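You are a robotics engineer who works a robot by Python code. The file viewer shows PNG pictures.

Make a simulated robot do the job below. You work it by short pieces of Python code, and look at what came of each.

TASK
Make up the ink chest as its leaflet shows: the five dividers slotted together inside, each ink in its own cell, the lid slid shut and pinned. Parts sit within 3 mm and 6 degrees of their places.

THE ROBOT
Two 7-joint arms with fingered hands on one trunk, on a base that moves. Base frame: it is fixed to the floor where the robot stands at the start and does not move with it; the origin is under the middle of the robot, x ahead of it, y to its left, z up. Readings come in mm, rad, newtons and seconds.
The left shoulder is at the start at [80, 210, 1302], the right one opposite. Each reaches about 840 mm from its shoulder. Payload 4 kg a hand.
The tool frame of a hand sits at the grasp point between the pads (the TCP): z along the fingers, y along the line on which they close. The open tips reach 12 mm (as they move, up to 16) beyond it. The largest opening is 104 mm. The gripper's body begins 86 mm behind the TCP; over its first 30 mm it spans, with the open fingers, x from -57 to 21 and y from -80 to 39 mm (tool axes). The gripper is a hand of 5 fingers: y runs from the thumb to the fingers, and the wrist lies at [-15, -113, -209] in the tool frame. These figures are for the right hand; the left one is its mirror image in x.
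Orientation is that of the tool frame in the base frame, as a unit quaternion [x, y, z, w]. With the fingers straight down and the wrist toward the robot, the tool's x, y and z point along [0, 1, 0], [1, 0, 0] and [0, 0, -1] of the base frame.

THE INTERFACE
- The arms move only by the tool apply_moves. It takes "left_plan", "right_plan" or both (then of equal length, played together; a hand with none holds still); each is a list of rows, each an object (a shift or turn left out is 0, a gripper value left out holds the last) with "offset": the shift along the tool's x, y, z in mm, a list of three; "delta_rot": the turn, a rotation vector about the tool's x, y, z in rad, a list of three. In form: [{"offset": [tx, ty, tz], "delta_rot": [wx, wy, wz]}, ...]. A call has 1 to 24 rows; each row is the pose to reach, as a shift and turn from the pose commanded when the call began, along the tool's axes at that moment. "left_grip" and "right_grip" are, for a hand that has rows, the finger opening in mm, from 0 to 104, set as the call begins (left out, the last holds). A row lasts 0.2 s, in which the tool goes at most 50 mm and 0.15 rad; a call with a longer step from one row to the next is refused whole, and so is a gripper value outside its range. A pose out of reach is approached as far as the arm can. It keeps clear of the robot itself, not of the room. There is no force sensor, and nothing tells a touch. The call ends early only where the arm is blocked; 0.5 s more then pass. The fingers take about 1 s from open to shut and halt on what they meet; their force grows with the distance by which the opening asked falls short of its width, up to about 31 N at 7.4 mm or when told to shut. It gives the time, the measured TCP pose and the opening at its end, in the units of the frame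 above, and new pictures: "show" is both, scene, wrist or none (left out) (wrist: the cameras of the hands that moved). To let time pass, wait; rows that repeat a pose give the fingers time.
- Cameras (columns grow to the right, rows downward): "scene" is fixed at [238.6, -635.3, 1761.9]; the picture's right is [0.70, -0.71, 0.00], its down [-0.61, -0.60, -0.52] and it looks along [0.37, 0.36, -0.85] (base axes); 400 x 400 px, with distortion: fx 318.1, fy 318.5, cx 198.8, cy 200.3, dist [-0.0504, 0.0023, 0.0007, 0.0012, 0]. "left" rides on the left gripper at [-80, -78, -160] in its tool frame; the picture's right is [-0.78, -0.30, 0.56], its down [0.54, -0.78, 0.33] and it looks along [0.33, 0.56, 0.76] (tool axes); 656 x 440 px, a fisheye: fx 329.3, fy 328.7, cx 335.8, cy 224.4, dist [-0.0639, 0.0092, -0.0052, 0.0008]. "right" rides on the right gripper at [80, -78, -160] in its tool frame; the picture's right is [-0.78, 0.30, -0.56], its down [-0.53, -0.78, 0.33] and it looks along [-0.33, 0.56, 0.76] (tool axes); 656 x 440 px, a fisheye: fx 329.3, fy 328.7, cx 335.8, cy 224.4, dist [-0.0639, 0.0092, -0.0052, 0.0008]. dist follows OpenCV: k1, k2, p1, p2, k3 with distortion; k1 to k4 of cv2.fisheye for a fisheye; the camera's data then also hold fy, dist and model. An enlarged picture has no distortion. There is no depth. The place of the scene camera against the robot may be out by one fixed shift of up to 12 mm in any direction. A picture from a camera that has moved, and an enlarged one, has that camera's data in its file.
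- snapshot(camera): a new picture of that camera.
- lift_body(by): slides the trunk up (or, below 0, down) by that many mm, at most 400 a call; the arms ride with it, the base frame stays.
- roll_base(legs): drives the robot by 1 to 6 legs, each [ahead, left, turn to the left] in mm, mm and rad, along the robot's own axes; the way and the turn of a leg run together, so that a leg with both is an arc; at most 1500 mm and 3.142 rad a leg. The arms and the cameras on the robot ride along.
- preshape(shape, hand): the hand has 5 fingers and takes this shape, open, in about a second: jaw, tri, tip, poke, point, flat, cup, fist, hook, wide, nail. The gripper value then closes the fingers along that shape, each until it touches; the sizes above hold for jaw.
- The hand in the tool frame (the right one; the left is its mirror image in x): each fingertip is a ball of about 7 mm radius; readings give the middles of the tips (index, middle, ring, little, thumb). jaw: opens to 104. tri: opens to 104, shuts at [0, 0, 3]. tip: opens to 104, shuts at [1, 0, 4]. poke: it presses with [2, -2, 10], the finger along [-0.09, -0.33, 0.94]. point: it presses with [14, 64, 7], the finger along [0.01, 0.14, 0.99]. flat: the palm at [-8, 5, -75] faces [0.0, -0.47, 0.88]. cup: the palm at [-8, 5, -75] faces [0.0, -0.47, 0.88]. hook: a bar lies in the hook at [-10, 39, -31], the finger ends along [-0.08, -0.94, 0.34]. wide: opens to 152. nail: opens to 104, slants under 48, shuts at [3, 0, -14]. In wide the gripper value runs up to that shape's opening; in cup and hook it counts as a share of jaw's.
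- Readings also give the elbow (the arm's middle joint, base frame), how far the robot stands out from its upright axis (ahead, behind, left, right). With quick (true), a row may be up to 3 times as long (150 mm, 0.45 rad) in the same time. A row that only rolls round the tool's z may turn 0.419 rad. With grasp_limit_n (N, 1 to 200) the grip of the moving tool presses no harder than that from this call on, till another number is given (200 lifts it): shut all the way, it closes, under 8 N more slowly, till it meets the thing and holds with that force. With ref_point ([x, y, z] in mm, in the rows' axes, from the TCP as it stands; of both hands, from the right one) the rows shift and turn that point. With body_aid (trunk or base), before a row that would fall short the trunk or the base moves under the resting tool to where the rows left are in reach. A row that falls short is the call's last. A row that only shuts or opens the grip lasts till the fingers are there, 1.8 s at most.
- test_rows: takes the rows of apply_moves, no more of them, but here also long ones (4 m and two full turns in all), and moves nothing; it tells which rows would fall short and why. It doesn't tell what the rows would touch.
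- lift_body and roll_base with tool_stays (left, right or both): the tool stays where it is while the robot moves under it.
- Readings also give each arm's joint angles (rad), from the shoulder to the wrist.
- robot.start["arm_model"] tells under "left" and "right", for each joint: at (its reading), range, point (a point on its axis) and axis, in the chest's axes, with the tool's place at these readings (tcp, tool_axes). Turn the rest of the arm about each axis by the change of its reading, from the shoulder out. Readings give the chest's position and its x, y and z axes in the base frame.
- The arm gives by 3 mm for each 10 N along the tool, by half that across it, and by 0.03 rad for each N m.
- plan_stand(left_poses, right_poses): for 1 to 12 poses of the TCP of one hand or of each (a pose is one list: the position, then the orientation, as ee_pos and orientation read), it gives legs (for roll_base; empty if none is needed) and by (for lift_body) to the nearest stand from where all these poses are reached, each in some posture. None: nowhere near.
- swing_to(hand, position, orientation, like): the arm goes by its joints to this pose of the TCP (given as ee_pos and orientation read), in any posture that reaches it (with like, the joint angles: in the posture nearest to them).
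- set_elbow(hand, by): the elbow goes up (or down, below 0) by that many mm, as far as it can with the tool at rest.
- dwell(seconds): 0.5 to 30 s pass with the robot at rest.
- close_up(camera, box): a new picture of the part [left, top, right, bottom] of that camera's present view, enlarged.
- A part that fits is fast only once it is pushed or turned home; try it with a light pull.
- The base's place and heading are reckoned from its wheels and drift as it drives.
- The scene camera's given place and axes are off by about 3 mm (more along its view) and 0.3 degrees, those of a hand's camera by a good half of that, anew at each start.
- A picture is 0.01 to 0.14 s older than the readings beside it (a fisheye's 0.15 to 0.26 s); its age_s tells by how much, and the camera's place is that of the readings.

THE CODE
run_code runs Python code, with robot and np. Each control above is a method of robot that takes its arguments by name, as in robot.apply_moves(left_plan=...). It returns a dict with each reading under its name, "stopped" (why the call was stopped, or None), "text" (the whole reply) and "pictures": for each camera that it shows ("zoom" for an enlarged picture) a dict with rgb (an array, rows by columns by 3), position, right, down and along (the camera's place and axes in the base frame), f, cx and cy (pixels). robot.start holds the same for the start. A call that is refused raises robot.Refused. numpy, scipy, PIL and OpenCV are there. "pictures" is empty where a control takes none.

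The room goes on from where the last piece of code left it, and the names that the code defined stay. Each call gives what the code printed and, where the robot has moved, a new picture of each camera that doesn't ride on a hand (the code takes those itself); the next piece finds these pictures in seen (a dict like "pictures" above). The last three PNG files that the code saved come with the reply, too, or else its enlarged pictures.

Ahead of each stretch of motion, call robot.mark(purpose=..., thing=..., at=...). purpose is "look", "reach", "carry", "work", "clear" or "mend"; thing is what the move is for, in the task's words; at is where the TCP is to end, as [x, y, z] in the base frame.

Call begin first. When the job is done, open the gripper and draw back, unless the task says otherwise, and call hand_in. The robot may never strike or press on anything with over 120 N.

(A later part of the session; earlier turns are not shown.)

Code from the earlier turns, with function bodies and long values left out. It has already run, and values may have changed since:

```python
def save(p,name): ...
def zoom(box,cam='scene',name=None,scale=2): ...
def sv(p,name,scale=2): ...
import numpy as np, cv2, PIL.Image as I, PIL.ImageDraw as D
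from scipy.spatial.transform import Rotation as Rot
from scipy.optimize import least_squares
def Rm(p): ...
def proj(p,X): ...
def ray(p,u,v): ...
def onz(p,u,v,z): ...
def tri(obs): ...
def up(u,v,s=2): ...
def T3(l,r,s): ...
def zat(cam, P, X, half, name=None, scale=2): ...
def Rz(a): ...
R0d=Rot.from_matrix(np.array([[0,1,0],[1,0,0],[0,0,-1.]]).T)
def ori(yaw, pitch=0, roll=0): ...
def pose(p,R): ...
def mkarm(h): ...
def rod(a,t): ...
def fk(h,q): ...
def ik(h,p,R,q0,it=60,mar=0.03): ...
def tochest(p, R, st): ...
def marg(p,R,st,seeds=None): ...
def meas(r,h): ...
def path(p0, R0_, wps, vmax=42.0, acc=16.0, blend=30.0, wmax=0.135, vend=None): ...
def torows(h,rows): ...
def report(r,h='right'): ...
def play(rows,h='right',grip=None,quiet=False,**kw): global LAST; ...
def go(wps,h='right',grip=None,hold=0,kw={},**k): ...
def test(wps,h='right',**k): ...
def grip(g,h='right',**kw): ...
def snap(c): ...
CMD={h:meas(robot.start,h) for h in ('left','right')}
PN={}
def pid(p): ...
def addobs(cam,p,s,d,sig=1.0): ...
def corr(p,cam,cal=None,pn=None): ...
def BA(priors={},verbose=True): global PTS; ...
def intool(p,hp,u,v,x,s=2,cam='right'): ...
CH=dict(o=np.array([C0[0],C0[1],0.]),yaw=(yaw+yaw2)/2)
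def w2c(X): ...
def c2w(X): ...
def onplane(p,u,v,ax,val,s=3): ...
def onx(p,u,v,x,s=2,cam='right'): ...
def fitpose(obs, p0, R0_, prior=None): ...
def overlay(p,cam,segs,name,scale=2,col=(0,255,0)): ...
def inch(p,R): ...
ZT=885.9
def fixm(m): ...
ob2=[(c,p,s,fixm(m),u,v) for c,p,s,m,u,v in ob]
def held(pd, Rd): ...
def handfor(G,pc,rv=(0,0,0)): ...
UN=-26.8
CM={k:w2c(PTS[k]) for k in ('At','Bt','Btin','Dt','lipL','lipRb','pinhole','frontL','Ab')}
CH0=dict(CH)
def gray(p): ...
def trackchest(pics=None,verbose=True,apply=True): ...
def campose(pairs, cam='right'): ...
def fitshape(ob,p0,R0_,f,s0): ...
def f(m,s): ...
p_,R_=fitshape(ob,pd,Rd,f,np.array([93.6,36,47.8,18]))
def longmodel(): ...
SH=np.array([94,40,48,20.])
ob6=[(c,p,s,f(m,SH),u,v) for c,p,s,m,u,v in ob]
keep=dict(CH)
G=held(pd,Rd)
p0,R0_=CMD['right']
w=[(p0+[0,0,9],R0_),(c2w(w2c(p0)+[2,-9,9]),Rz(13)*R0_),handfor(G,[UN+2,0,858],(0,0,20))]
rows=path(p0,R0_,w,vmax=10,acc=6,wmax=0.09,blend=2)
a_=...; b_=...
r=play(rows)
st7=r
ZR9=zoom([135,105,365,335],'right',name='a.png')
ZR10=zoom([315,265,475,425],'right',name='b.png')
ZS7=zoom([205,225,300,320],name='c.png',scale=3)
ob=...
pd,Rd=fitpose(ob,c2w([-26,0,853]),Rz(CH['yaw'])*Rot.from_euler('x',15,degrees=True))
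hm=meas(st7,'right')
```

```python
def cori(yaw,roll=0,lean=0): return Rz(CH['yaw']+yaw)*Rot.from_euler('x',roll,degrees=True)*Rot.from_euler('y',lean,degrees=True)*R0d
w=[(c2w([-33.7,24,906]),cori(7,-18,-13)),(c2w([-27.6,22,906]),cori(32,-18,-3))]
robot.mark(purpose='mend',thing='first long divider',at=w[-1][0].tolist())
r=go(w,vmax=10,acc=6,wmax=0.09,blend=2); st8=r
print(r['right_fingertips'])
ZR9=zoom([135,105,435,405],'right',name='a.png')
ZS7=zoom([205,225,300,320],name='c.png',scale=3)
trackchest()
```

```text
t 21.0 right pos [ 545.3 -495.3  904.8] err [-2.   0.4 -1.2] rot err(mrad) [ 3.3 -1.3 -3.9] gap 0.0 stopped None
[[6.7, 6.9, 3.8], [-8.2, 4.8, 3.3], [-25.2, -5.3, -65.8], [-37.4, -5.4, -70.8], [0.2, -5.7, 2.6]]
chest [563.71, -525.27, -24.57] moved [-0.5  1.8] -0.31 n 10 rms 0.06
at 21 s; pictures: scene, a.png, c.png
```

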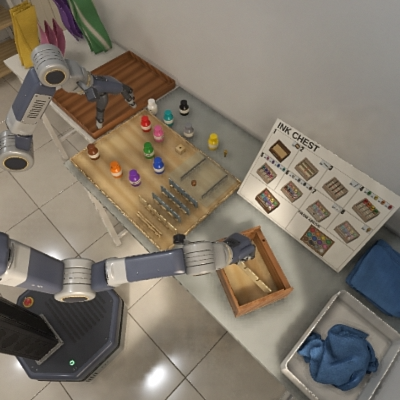

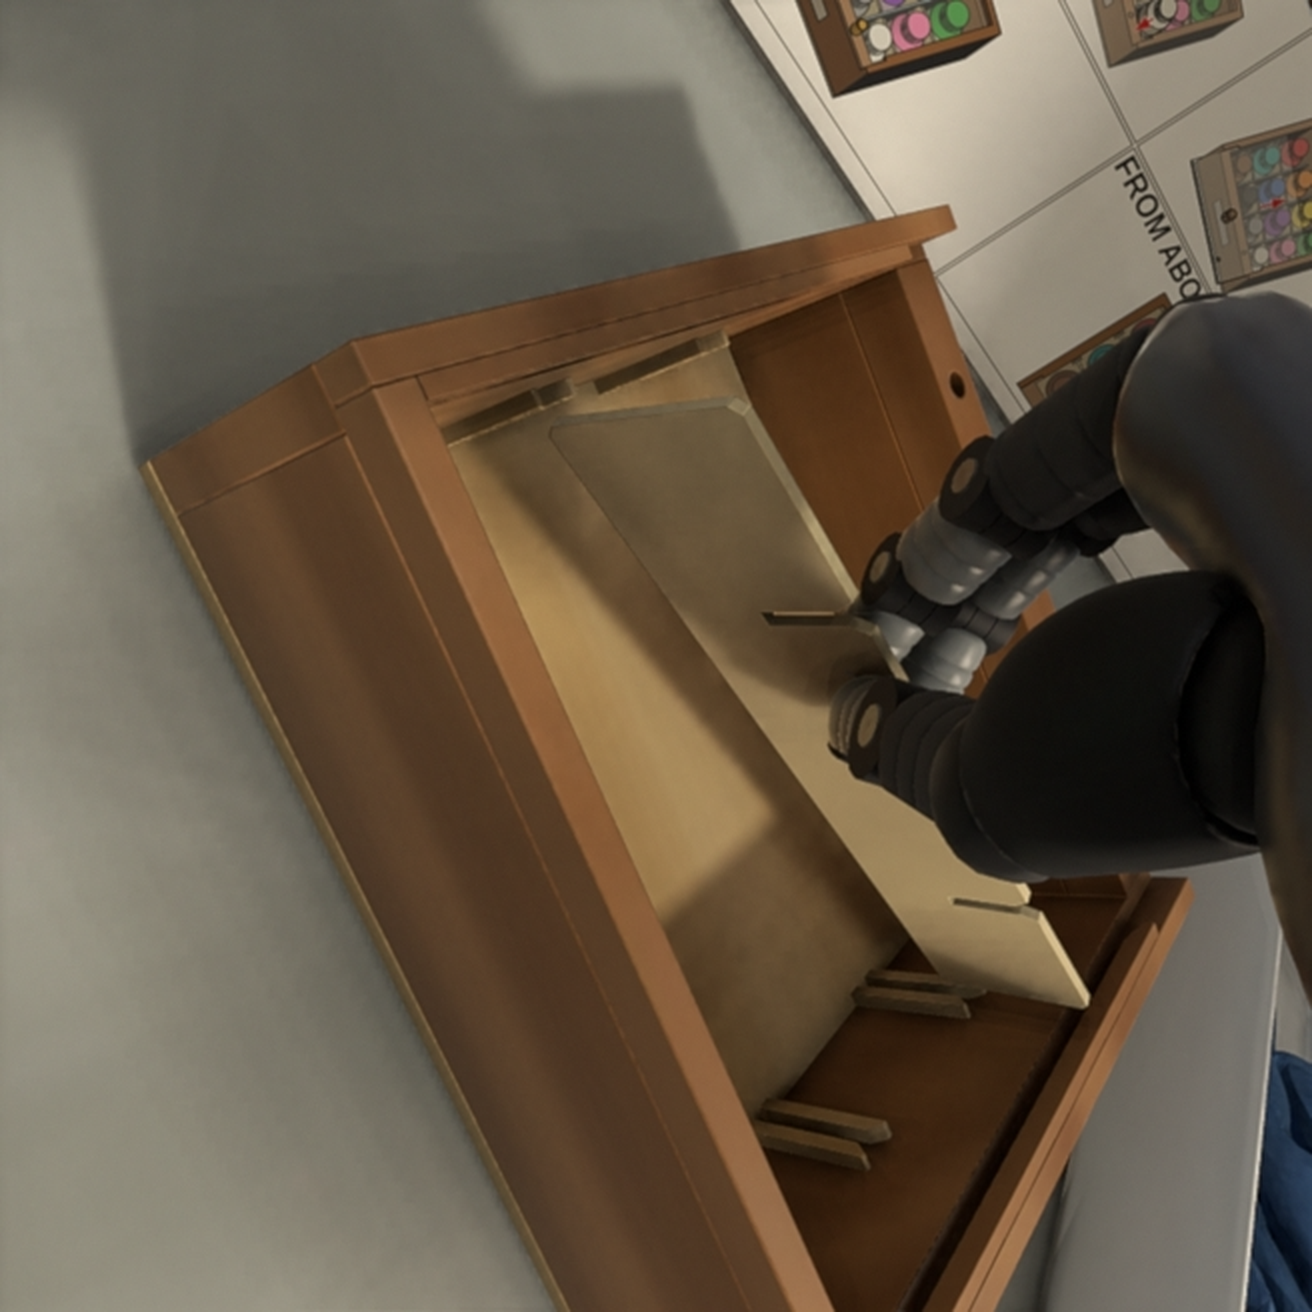

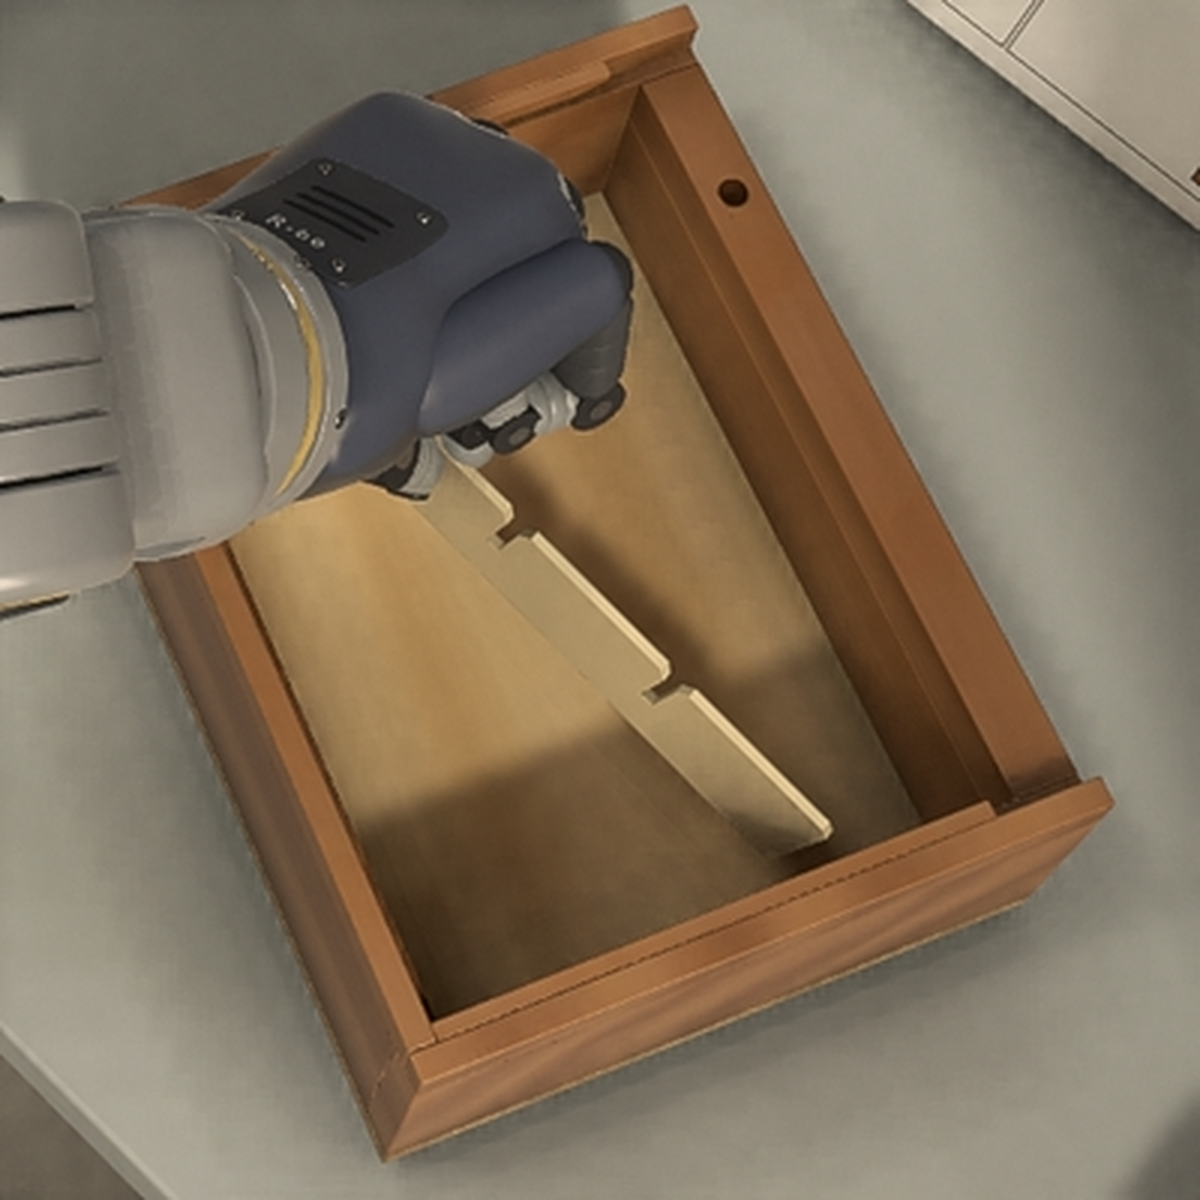

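```python
campose([(ZR9,{'At':(353,340),'Bt':(948,205),'Btin':(956,229),'pinhole':(957,384),'Ab':(140,466),'frontL':(928,259)})])
ob=[('right',ZR9,2,m,*uv) for m,uv in [((-1.3,94,38),(724,406)),((-1.3,91.8,40),(743,416)),((1.3,91.8,40),(751,407)),((-1.3,93,1),(552,434)),((-1.3,49.8,20),(762,612)),((-1.3,46.2,20),(767,623)),((-1.3,-48,20),(954,902)),((-1.3,-94,38),(1083,1007)),((-1.3,-93,1),(941,978))]]
ob+=[('scene',ZS7,3,m,*uv) for m,uv in [((-1.3,-91.8,40),(821,834)),((-1.3,-52.7,40),(690,697)),((-1.3,-43.3,40),(660,669)),((-1.3,-4.7,40),(531,541)),((-1.3,4.7,40),(503,512)),((-1.3,-48,20),(647,697))]]
pd,Rd=fitpose(ob,c2w([-16,0,863]),Rz(CH['yaw']+30)*Rot.from_euler('x',15,degrees=True))
def show(pd,Rd,st,L=94):
    e=(Rz(-CH['yaw'])*Rd).as_euler('ZYX',degrees=True); print('part',w2c(pd),'yaw,lean,roll',e)
    print('corners',[w2c(pd+Rd.apply(m)) for m in [(0,L,0),(0,L,40),(0,-L,0),(0,-L,40)]])
    hm=meas(st,'right'); print('hand',w2c(hm[0]),'cmd',w2c(CMD['right'][0]),'in hand',Rd.inv().apply(hm[0]-pd),'yaw,lean,roll',((hm[1]*R0d.inv()).inv()*Rd).as_euler('ZYX',degrees=True))
    print('tips',[Rd.inv().apply(hm[0]+hm[1].apply(st['right_fingertips'][i])-pd) for i in (0,1,4)])
show(pd,Rd,st8)
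```

```text
view [  5.9  -3.2 -15.5   1.3  -0.2   0.6] [0.4 0.2 0.2 0.3 0.5 0.6]
res [0.3 0.2 0.5 1.  0.1 0.8 0.9 0.9 1.6 0.2 1.1 0.5 0.5 0.2 1.1]
part [-20.2   1.7 864.4] yaw,lean,roll [24.7  1.4 11.7]
corners [array([-58.3,  85.5, 883.5]), array([-54. ,  78.5, 922.6]), array([ 17.8, -82.1, 845.3]), array([ 22.1, -89.1, 884.4])]
hand [-29.2  19.6 904.8] cmd [-27.2  20.  906. ] in hand [-1.6 27.8 35.5] yaw,lean,roll [-6.6  6.6 29.1]
tips [array([ 4.8, 32.9, 29.2]), array([ 4.4, 19.9, 36.9]), array([-7. , 25.9, 32.9])]
at 21 s; pictures: none, as the robot has not moved
```

```python
w=[(c2w([-22,24,900]),cori(39,-18,-3)),(c2w([-22,24,866]),cori(39,-18,-3)),(c2w([-22,23.5,845]),cori(36,0,-4))]
robot.mark(purpose='mend',thing='first long divider',at=w[-1][0].tolist())
r=go(w,vmax=10,acc=6,wmax=0.09,blend=3); st9=r
print(r['right_fingertips'])
ZR9=zoom([165,135,435,405],'right',name='a.png')
ZS7=zoom([205,225,300,320],name='c.png',scale=3)
trackchest()
```

```text
t 23.5 right pos [ 553.2 -493.2  845.8] err [-0.3  1.6  0.8] rot err(mrad) [ 3.   0.5 -2.4] gap 0.0 stopped None
[[8.0, 5.3, 3.7], [-8.3, 6.5, 2.8], [-25.2, -5.3, -65.8], [-37.4, -5.4, -70.8], [-2.0, -5.6, 3.1]]
chest [563.67, -525.28, -24.55] moved [-0. -0.] 0.03 n 11 rms 0.13
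at 24 s; pictures: scene, a.png, c.png
```

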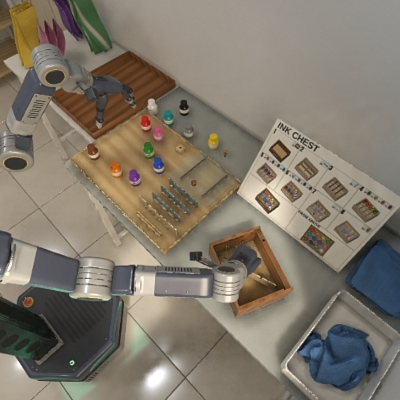

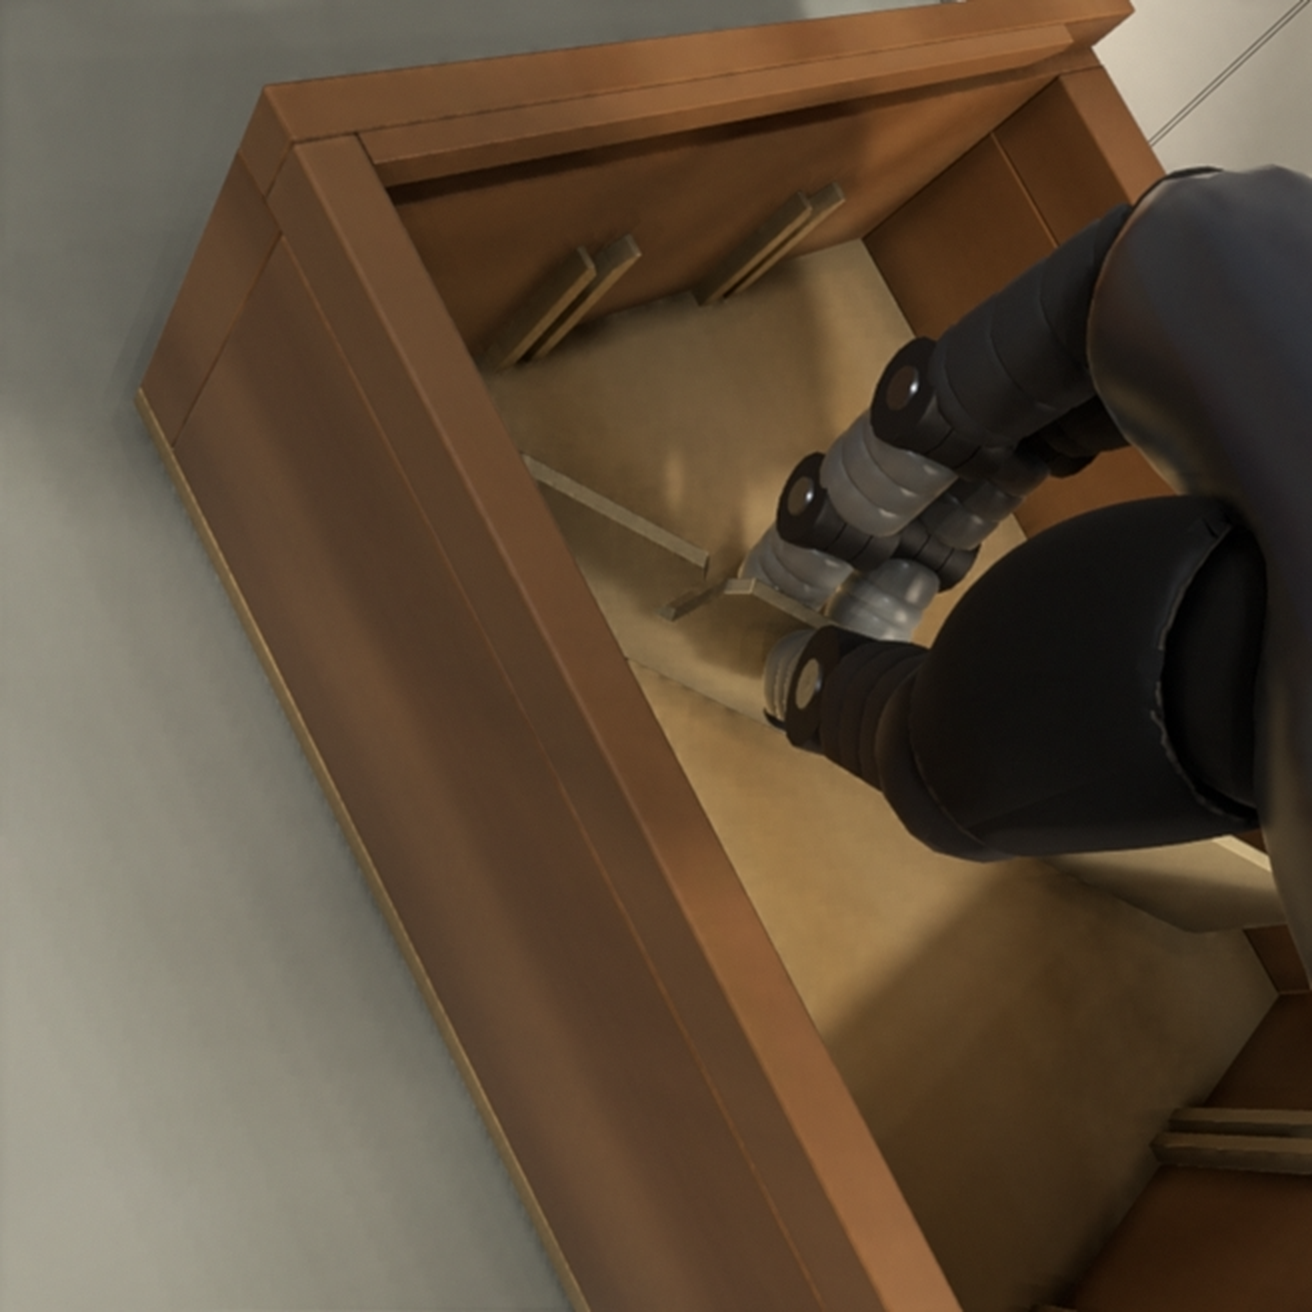

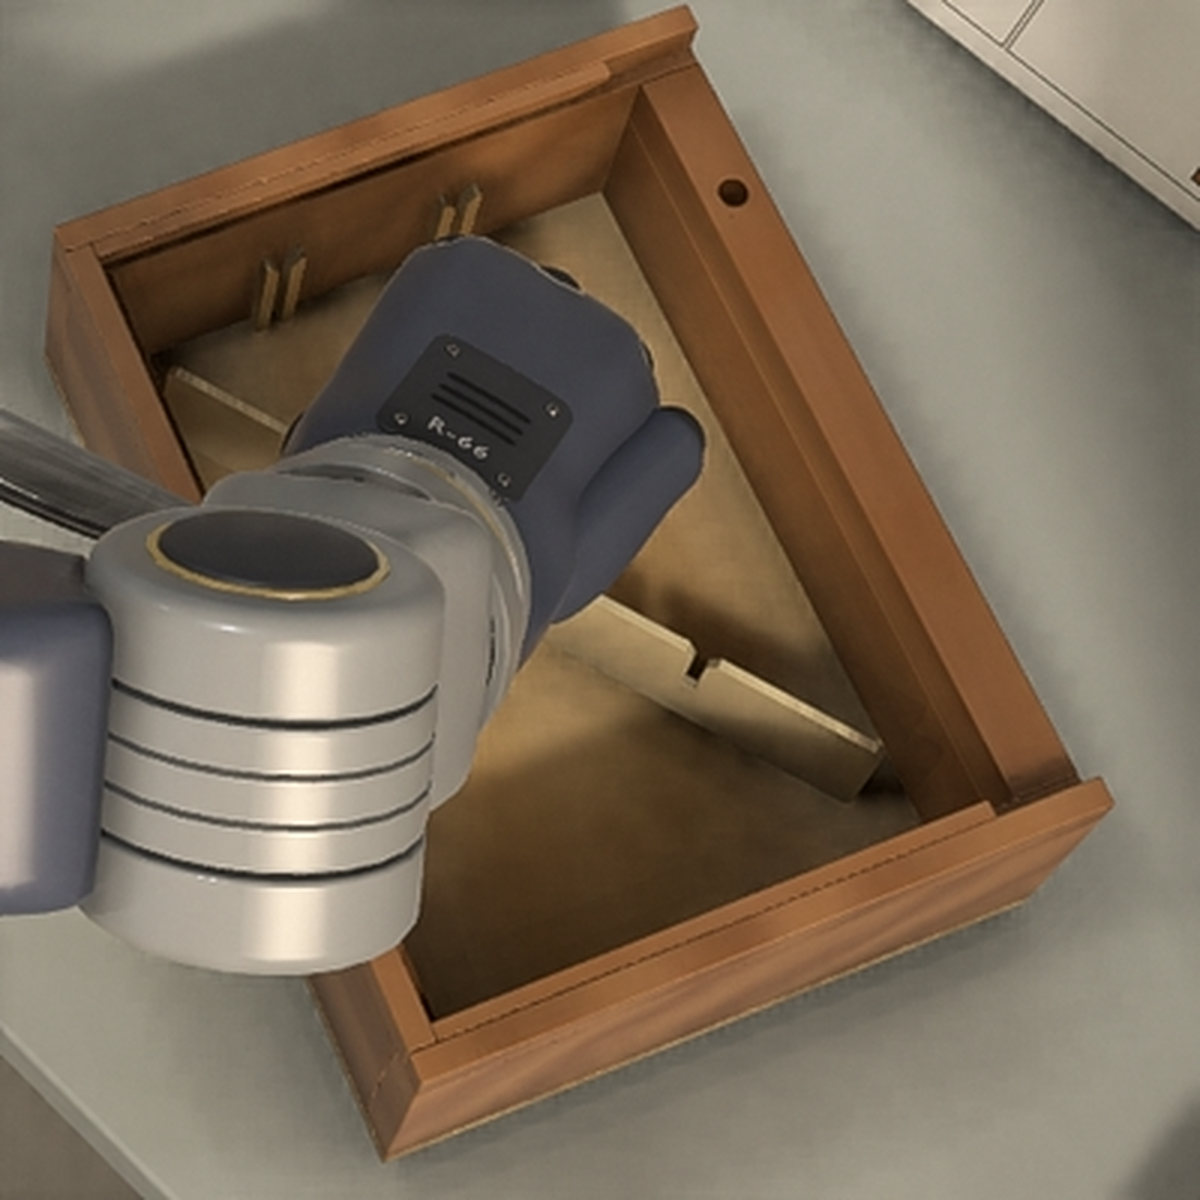

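```python
CM['lipLb']=np.array([-76.6,94.4,ZT]); CM['floorFL']=np.array([67.4,94.4,809.5]); CM['floorFR']=np.array([67.4,-94.4,809.5])
campose([(ZR9,{'At':(265,86),'Btin':(1134,9),'Ab':(136,398),'frontL':(1100,67),'lipLb':(372,165),'floorFL':(861,239),'floorFR':(1279,993)})])
ob=[('right',ZR9,2,m,*uv) for m,uv in [((-1.3,52.7,40),(701,567)),((-1.3,43.3,40),(749,594)),((-1.3,48,20),(667,615)),((-1.3,-93,1),(1215,931))]]
ob+=[('scene',ZS7,3,m,*uv) for m,uv in [((0,91.8,40),(176,370)),((-1.3,-91.8,40),(876,749)),((-1.3,-52.7,40),(717,664)),((-1.3,-43.3,40),(685,643)),((-1.3,-48,20),(693,681)),((-1.3,-93,1),(850,801))]]
pd,Rd=fitpose(ob,c2w([-8,0,810]),Rz(CH['yaw']+36)); show(pd,Rd,st9)
G=held(pd,Rd)
p0,R0_=CMD['right']
w=[(p0+[0,0,44],R0_),handfor(G,[UN+2,0,858],(0,0,21))]
robot.mark(purpose='carry',thing='first long divider',at=[549,-490,845])
r=go(w,vmax=16,acc=8,wmax=0.1,blend=3); st10=r
print(r['right_fingertips'])
ZR9=zoom([135,105,435,405],'right',name='a.png')
ZS7=zoom([205,225,300,320],name='c.png',scale=3)
trackchest()
```

```text
view [-0.8 -0.6  0.8  1.2  1.  -0.3] [0.1 0.3 0.1 0.1 0.1 0.8 0.2]
res [0.7 0.7 0.3 0.4 0.5 0.2 0.7 0.8 0.7 1. ]
part [ -4.6   2.3 811.8] yaw,lean,roll [38.8 -0.9 -1.7]
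corners [array([-63.5,  75.5, 809. ]), array([-64.7,  76. , 849. ]), array([ 54.2, -71. , 814.5]), array([ 53. , -70.5, 854.5])]
hand [-22.9  24.8 845.8] cmd [-22.   23.5 845. ] in hand [ 0.5 28.  34.9] yaw,lean,roll [ 3.   3.1 -1.7]
tips [array([ 6.4, 35.8, 31.7]), array([ 6.7, 19.4, 32.2]), array([-5.1, 26.4, 31.4])]
t 25.6 right pos [ 541.5 -488.1  893.1] err [-1.6  0.5  1.1] rot err(mrad) [ 1.1 -1.4 -2.7] gap 0.0 stopped None
[[8.0, 5.3, 3.7], [-8.8, 6.3, 3.6], [-25.2, -5.3, -65.8], [-37.4, -5.4, -70.8], [-1.4, -6.6, 3.1]]
chest [563.72, -525.27, -24.57] moved [0. 0.] -0.03 n 10 rms 0.07
at 26 s; pictures: scene, a.png, c.png
```

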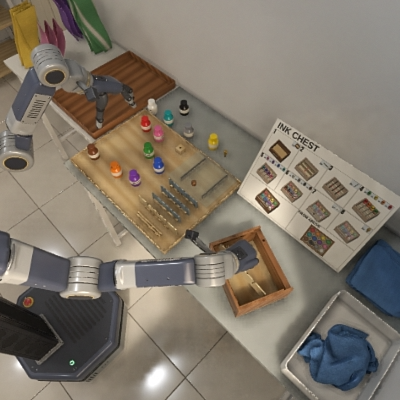

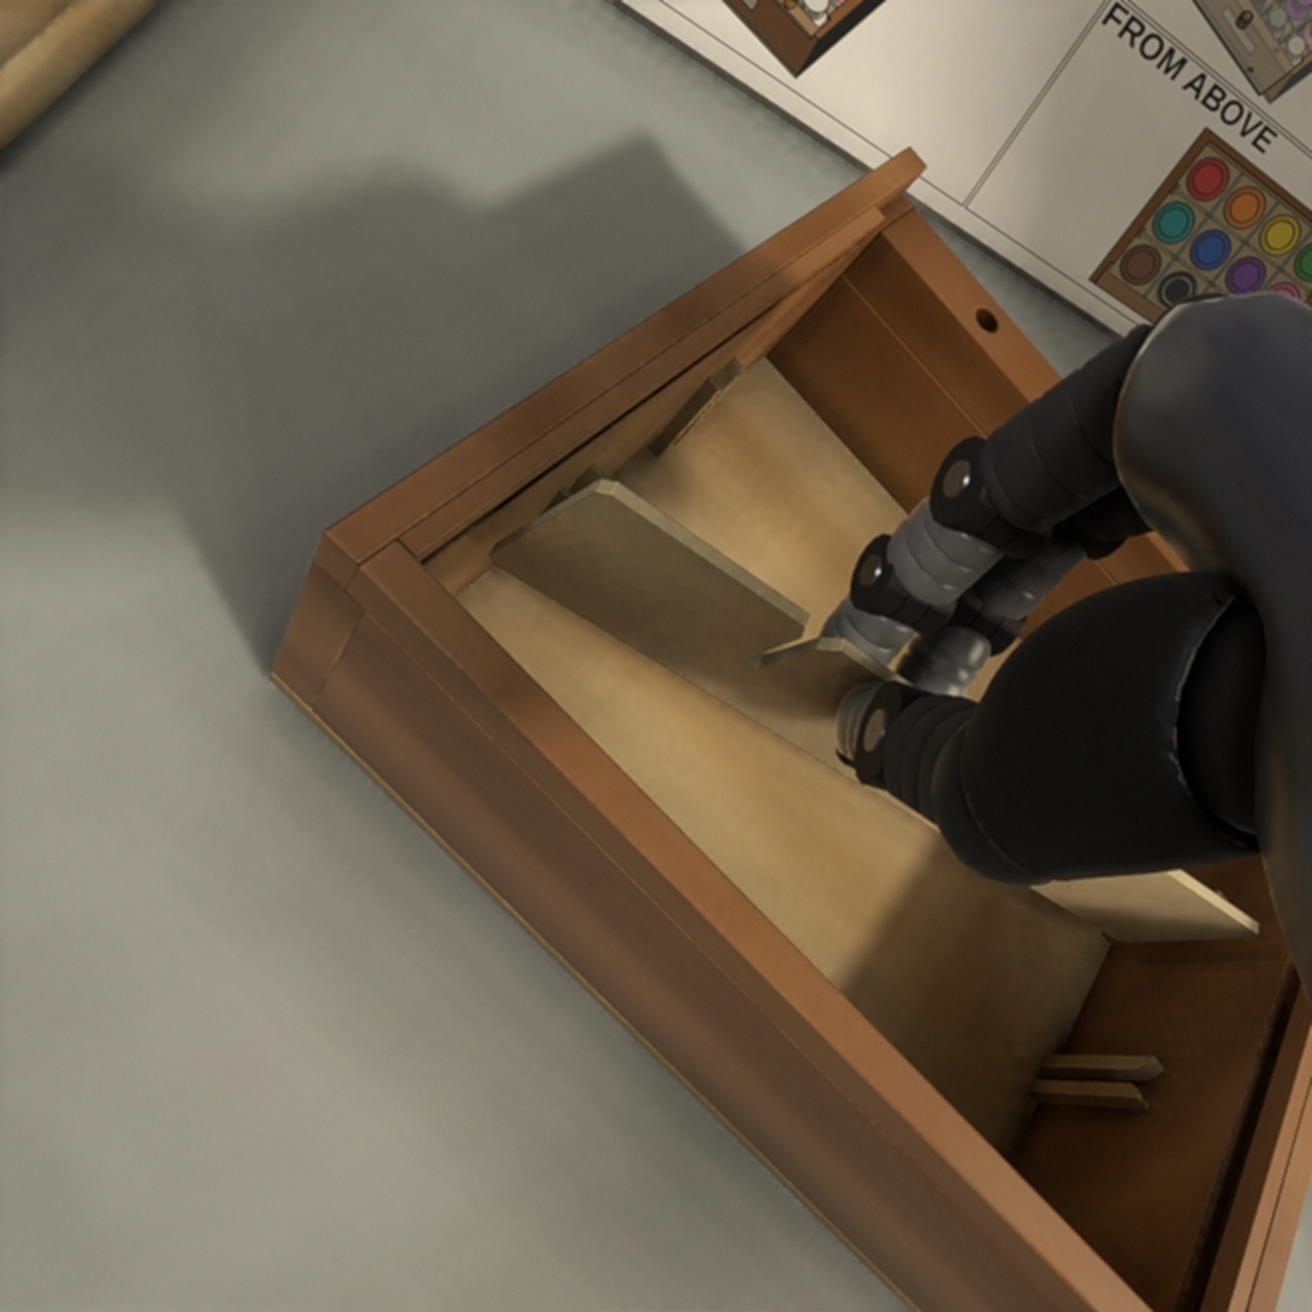

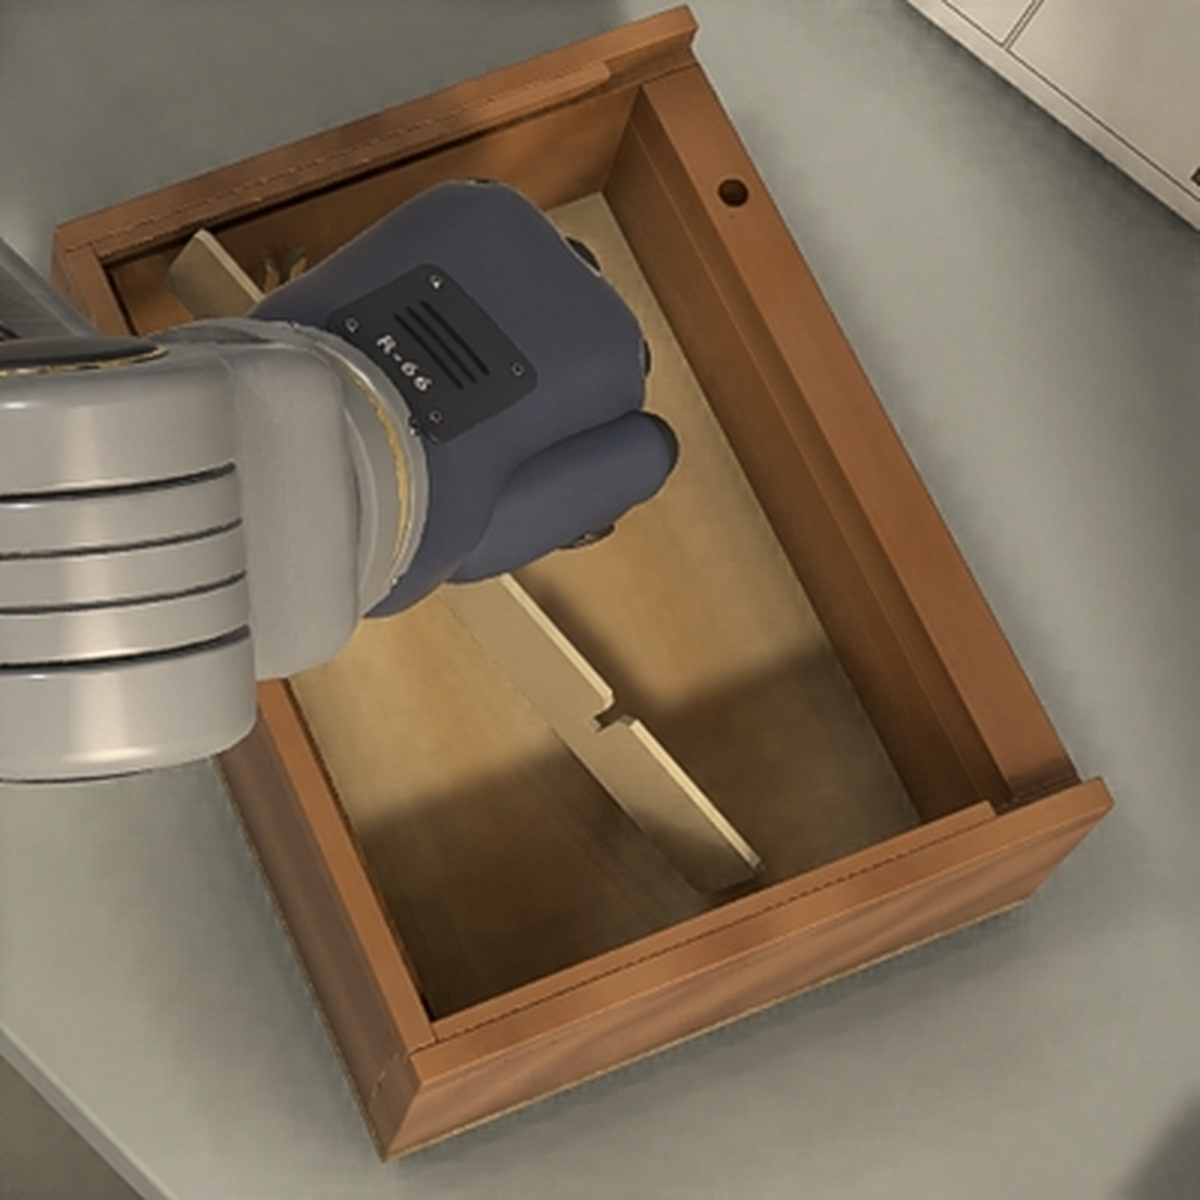

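```python
src8='''
from scipy.ndimage import map_coordinates
ZF=809.5; ZW=873.8
CBOX=[([-83.4,94.4,803],[58,105,ZT]),([58,98.5,803],[83.4,105,ZT]),([-83.4,-105,803],[58,-94.4,ZT]),([58,-105,803],[83.4,-98.5,ZT]),([-83.4,-105,803],[-76.6,105,ZT]),([-83.4,-105,803],[-73,105,ZW]),([67.4,-105,803],[83.4,105,ZW])]
def chestsegs():
    S=[]
    for s in (1,-1):
        S+=[[(-83.4,105*s,ZT),(83.4,105*s,ZT)],[(-76,94.4*s,ZT),(55,94.4*s,ZT)],[(83.4,105*s,ZT),(83.4,98.5*s,ZT)],[(60,98.5*s,ZT),(83.4,98.5*s,ZT)]]
    S+=[[(-83.4,-105,ZT),(-83.4,105,ZT)],[(-76.6,-94,ZT),(-76.6,94,ZT)],[(83.4,-94,ZW),(83.4,94,ZW)],[(67.4,-94,ZW),(67.4,94,ZW)],[(67.4,-94,ZF),(67.4,94,ZF)]]
    return [np.array(s,float) for s in S]
def hitbox(O,X,lo,hi,eps=0.4):
    lo=np.array(lo,float)+eps; hi=np.array(hi,float)-eps; d=X-O; d=np.where(np.abs(d)<1e-9,1e-9,d)
    t1=(lo-O)/d; t2=(hi-O)/d; tn=np.minimum(t1,t2).max(-1); tf=np.maximum(t1,t2).min(-1)
    return (tn<tf)&(tn<1)&(tf>0)
def handcaps(st,h='right',infl=2.):
    ti,tm,_,_,tt=[np.array(t) for t in st[h+'_fingertips']]; C=[]
    for t in (ti,tm):
        g=t[1]-7; dip=np.array([t[0],19+0.85*g,-7]); pip=np.array([t[0],29+0.7*g,-30]); C+=[(t,dip,8),(dip,pip,9.5),(pip,np.array([t[0],30,-72]),11)]
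    g=-tt[1]-7; ip=np.array([0,-18-0.85*g,-18]); mc=np.array([0,-26-0.75*g,-48]); C+=[(tt,ip,9),(ip,mc,12),(mc,np.array([0,-30,-100]),21)]
    for x in (-25,-42): C+=[(np.array([x,17,-42]),np.array([x,-6,-52]),10),(np.array([x,17,-42]),np.array([x,28,-75]),11)]
    for x in (6,-16,-40): C+=[(np.array([x,25,-80]),np.array([x*0.6-6,-45,-115]),20)]
    C+=[(np.array([-15,-55,-130]),np.array([-15,-113,-209]),42)]
    p,R=meas(st,h); return [(p+R.apply(a),p+R.apply(b),r+infl) for a,b,r in C]
def hitcaps(O,X,caps):
    out=np.zeros(len(X),bool); d=X-O; L=np.linalg.norm(d,axis=1); d=d/L[:,None]
    for a,b,r in caps:
        for c in np.linspace(a,b,max(2,int(np.linalg.norm(b-a)/r*3))):
            t=np.clip(d@(c-O),0,L); out|=np.linalg.norm(O+d*t[:,None]-c,axis=1)<r
    return out
def samples(segs,step=2.5,trim=1.0):
    P=[];T=[]
    for a,b in segs:
        a=np.array(a,float);b=np.array(b,float); L=np.linalg.norm(b-a); t=(b-a)/L
        for s in np.linspace(trim,L-trim,max(2,int(L/step))): P.append(a+t*s); T.append(t)
    return np.array(P),np.array(T)
def findedges(q,X,T,rng,thr=2.0):
    if '_g' not in q: q['_g']=None
    g=cv2.GaussianBlur(np.log(q['rgb'].astype(np.float32)+25)*100,(0,0),0.8); H,W=g.shape[:2]
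    uv=proj(q,X); t=proj(q,X+T*0.5)-uv; t/=np.linalg.norm(t,axis=1)[:,None]+1e-9; n=np.c_[-t[:,1],t[:,0]]
    dist=(X-q['position'])@q['along']; sc=q['f']/dist; k=max(2.0,rng*np.median(sc)); s=np.arange(-k-1,k+1.01,0.25)
    ok=(uv>k+5).all(1)&(uv[:,0]<W-k-6)&(uv[:,1]<H-k-6)&(dist>0)
    pr=0
    for a in (-3,-1.5,0,1.5,3):
        G_=uv[:,None]+n[:,None]*s[None,:,None]+t[:,None]*a
        pr=pr+np.stack([map_coordinates(g[...,c],[G_[...,1],G_[...,0]],order=1,mode='nearest') for c in range(3)],-1)/5
    gr=np.linalg.norm(pr[:,4:]-pr[:,:-4],axis=-1); ss=s[2:-2]; j=(gr*np.exp(-0.5*(ss/(1.2*k))**2)).argmax(1); m=gr[np.arange(len(j)),j]
    ok&=(m>thr)&(j>0)&(j<len(ss)-1)
    return ok,uv+n*ss[j][:,None],n,sc,np.minimum(m/8,1)
def fitview(pics,st,extra=None,rngs=(2.5,1.5,1.0,0.7),cam='right'):
    Pc,Tc=samples(chestsegs()); X=c2w(Pc); T=Rz(CH['yaw']).apply(Tc); k=pid(pics[0]); x=PN.get(k,np.zeros(6)).copy(); caps=handcaps(st)
    O=corr(pics[0],cam,None,x)['position']; vis=~hitcaps(O,X,caps)
    for lo,hi in CBOX: vis&=~hitbox(w2c(O),Pc,lo,hi)
    if extra is not None: vis&=~extra(O,X)
    X=X[vis];T=T[vis]
    for rng in rngs:
        E=[findedges(corr(p,cam,None,x),X,T,rng) for p in pics]
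        def res(n_,det=False):
            r=np.concatenate([(((proj(corr(p,cam,None,n_),X[ok])-uv[ok])*n[ok]).sum(1)/sc[ok])*(1 if det else w[ok]) for p,(ok,uv,n,sc,w) in zip(pics,E)])
            return r if det else np.r_[r/0.2,n_/[3,3,3,1,1,1]]
        x=least_squares(res,x,loss='cauchy',f_scale=1.5).x
    PN[k]=x; r=res(x,True); print('view',x,'n',len(r),'med %.2f'%np.median(np.abs(r)))
def platesegs(out,th,Oloc):
    S=[]
    for (a0,h0),(a1,h1) in zip(out[:-1],out[1:]):
        if np.hypot(a1-a0,h1-h0)<10: continue
        n2=np.array([0,h1-h0,-(a1-a0)]); mid=np.array([0,(a0+a1)/2,(h0+h1)/2]); side=n2@(Oloc-mid)>0
        notch=abs(a0-a1)<.1 and abs(a0)<60
        for t in (-th,th):
            face=np.sign(t)*(Oloc[0]-t)>0
            if face or (side and not notch): S.append(((t,a0,h0),(t,a1,h1)))
    return S
def fitplate(views,st,model,p0,R0_,rngs=(1.2,0.9,0.7,0.6),occl=None):
    out=[(a,h) for t,a,h in model[0]]; th=abs(model[0][0][0]); caps=handcaps(st) if st else []; x=np.zeros(6); V=[]
    for cam,p in views:
        q=corr(p,cam); P,T=samples(platesegs(out,th,R0_.inv().apply(q['position']-p0)),2.0); X=p0+R0_.apply(P); vis=~hitcaps(q['position'],X,caps)
        for lo,hi in CBOX+(occl or []): vis&=~hitbox(w2c(q['position']),w2c(X),lo,hi,-1)
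        if vis.sum(): V.append((q,P[vis],T[vis]))
    ps=lambda x:(p0+x[:3],Rot.from_rotvec(x[3:]/100)*R0_)
    for rng in rngs:
        p_,R_=ps(x); E=[findedges(q,p_+R_.apply(P),R_.apply(T),rng) for q,P,T in V]
        def res(x,det=False):
            p_,R_=ps(x); r=[(((proj(q,p_+R_.apply(P))-uv)*n).sum(1)/sc*(1 if det else w))[ok] for (q,P,T),(ok,uv,n,sc,w) in zip(V,E)]
            return r if det else np.r_[np.concatenate(r)/0.2,x/3]
        x=least_squares(res,x,loss='cauchy',f_scale=1.5).x
    print('plate fit step',x,[(len(r),round(float(np.median(np.abs(r))),2)) for r in res(x,True) if len(r)]); return ps(x)
def plateocc(pd,Rd,L): return lambda O,X: hitbox(Rd.inv().apply(O-pd),Rd.inv().apply(X-pd),[-1.5,-L,0],[1.5,L,40],-1.5)
def montage(names,out,size=800):
    im=I.new('RGB',(size*len(names),size))
    for i,n in enumerate(names): im.paste(I.open(n).resize((size,size),I.LANCZOS),(i*size,0))
    im.save(out)
'''
open('h.py','a').write(src8); exec(src8)
campose([(ZR9,{'At':(326,531),'Bt':(911,147),'Btin':(927,166),'pinhole':(987,320),'Ab':(270,680),'frontL':(914,207),'lipL':(885,220),'floorFL':(766,356)})])
ob=[('right',ZR9,2,m,*uv) for m,uv in [((-1.3,94,38),(590,486)),((-1.3,91.8,40),(610,492)),((1.3,91.8,40),(618,481)),((-1.3,93,1),(493,554)),((-1.3,52.7,40),(801,624)),((-1.3,43.3,40),(842,651)),((-1.3,48,20),(757,664)),((-1.3,-93,1),(1118,942)),((-1.3,-93,39),(1256,933))]]
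ob+=[('scene',ZS7,3,m,*uv) for m,uv in [((0,91.8,40),(204,232)),((-1.3,-91.8,40),(752,867)),((-1.3,-52.7,40),(631,728)),((-1.3,-43.3,40),(603,697)),((-1.3,-48,20),(598,724))]]
pd,Rd=fitpose(ob,c2w([-24,0,858]),Rz(CH['yaw']+21)); show(pd,Rd,st10)
ZRa=zoom([150,130,350,330],'right'); ZRb=zoom([310,270,470,430],'right'); ZSa=zoom([205,220,272,287]); ZSb=zoom([230,255,297,322])
fitview([ZRa,ZRb],st10,plateocc(pd,Rd,94))
pd,Rd=fitplate([('right',ZRa),('right',ZRb),('scene',ZSa),('scene',ZSb)],st10,longmodel(),pd,Rd); show(pd,Rd,st10)
sg=[pd+Rd.apply(m) for m in longmodel()]+[(c2w(s),(0,255,255)) for s in chestsegs()]
overlay(ZRa,'right',sg,'a.png'); overlay(ZRb,'right',sg,'b_.png'); overlay(ZSb,'scene',sg,'c_.png',3); montage(['b_.png','c_.png'],'b.png')
```

```text
view [-1.7  1.   0.7 -0.7  1.6  1.1] [0.5 0.2 0.2 0.1 0.2 0.5 0.2 0.2]
res [0.6 0.3 0.2 0.3 0.2 0.1 1.2 0.9 0.8 1.1 0.3 0.1 0.4 1.7]
part [-26.9   5.4 849.1] yaw,lean,roll [20.8  1.1 11.2]
corners [array([-59.4,  91.7, 867.3]), array([-55.9,  84.8, 906.6]), array([  5.6, -80.9, 831. ]), array([  9.1, -87.8, 870.2])]
hand [-35.7  24.6 893.1] cmd [-34.   24.8 892. ] in hand [-2.3 29.1 39. ] yaw,lean,roll [2.8 4.3 9.6]
tips [array([ 3.7, 36.2, 34.5]), array([ 3.9, 19.6, 37.4]), array([-8.7, 27.4, 35.7])]
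view [-8.5 -3.9  0.7 -2.   3.3  2.8] n 266 med 0.05
plate fit step [-0.4 -0.2 -0.2 -1.1  0.4 -0.2] [(120, 0.11), (4, 0.56), (95, 0.12), (132, 0.0)]
part [-27.2   5.1 849. ] yaw,lean,roll [20.7  1.3 10.5]
corners [array([-59.5,  91.7, 866.1]), array([-56.1,  85.2, 905.4]), array([  5.1, -81.5, 831.8]), array([  8.6, -88. , 871.2])]
hand [-35.7  24.6 893.1] cmd [-34.   24.8 892. ] in hand [-2.1 28.9 39.5] yaw,lean,roll [2.6 4.5 8.9]
tips [array([ 3.9, 36. , 35.1]), array([ 4.1, 19.4, 37.8]), array([-8.5, 27.2, 36.1])]
at 26 s; pictures: b_.png, c_.png, b.png
```

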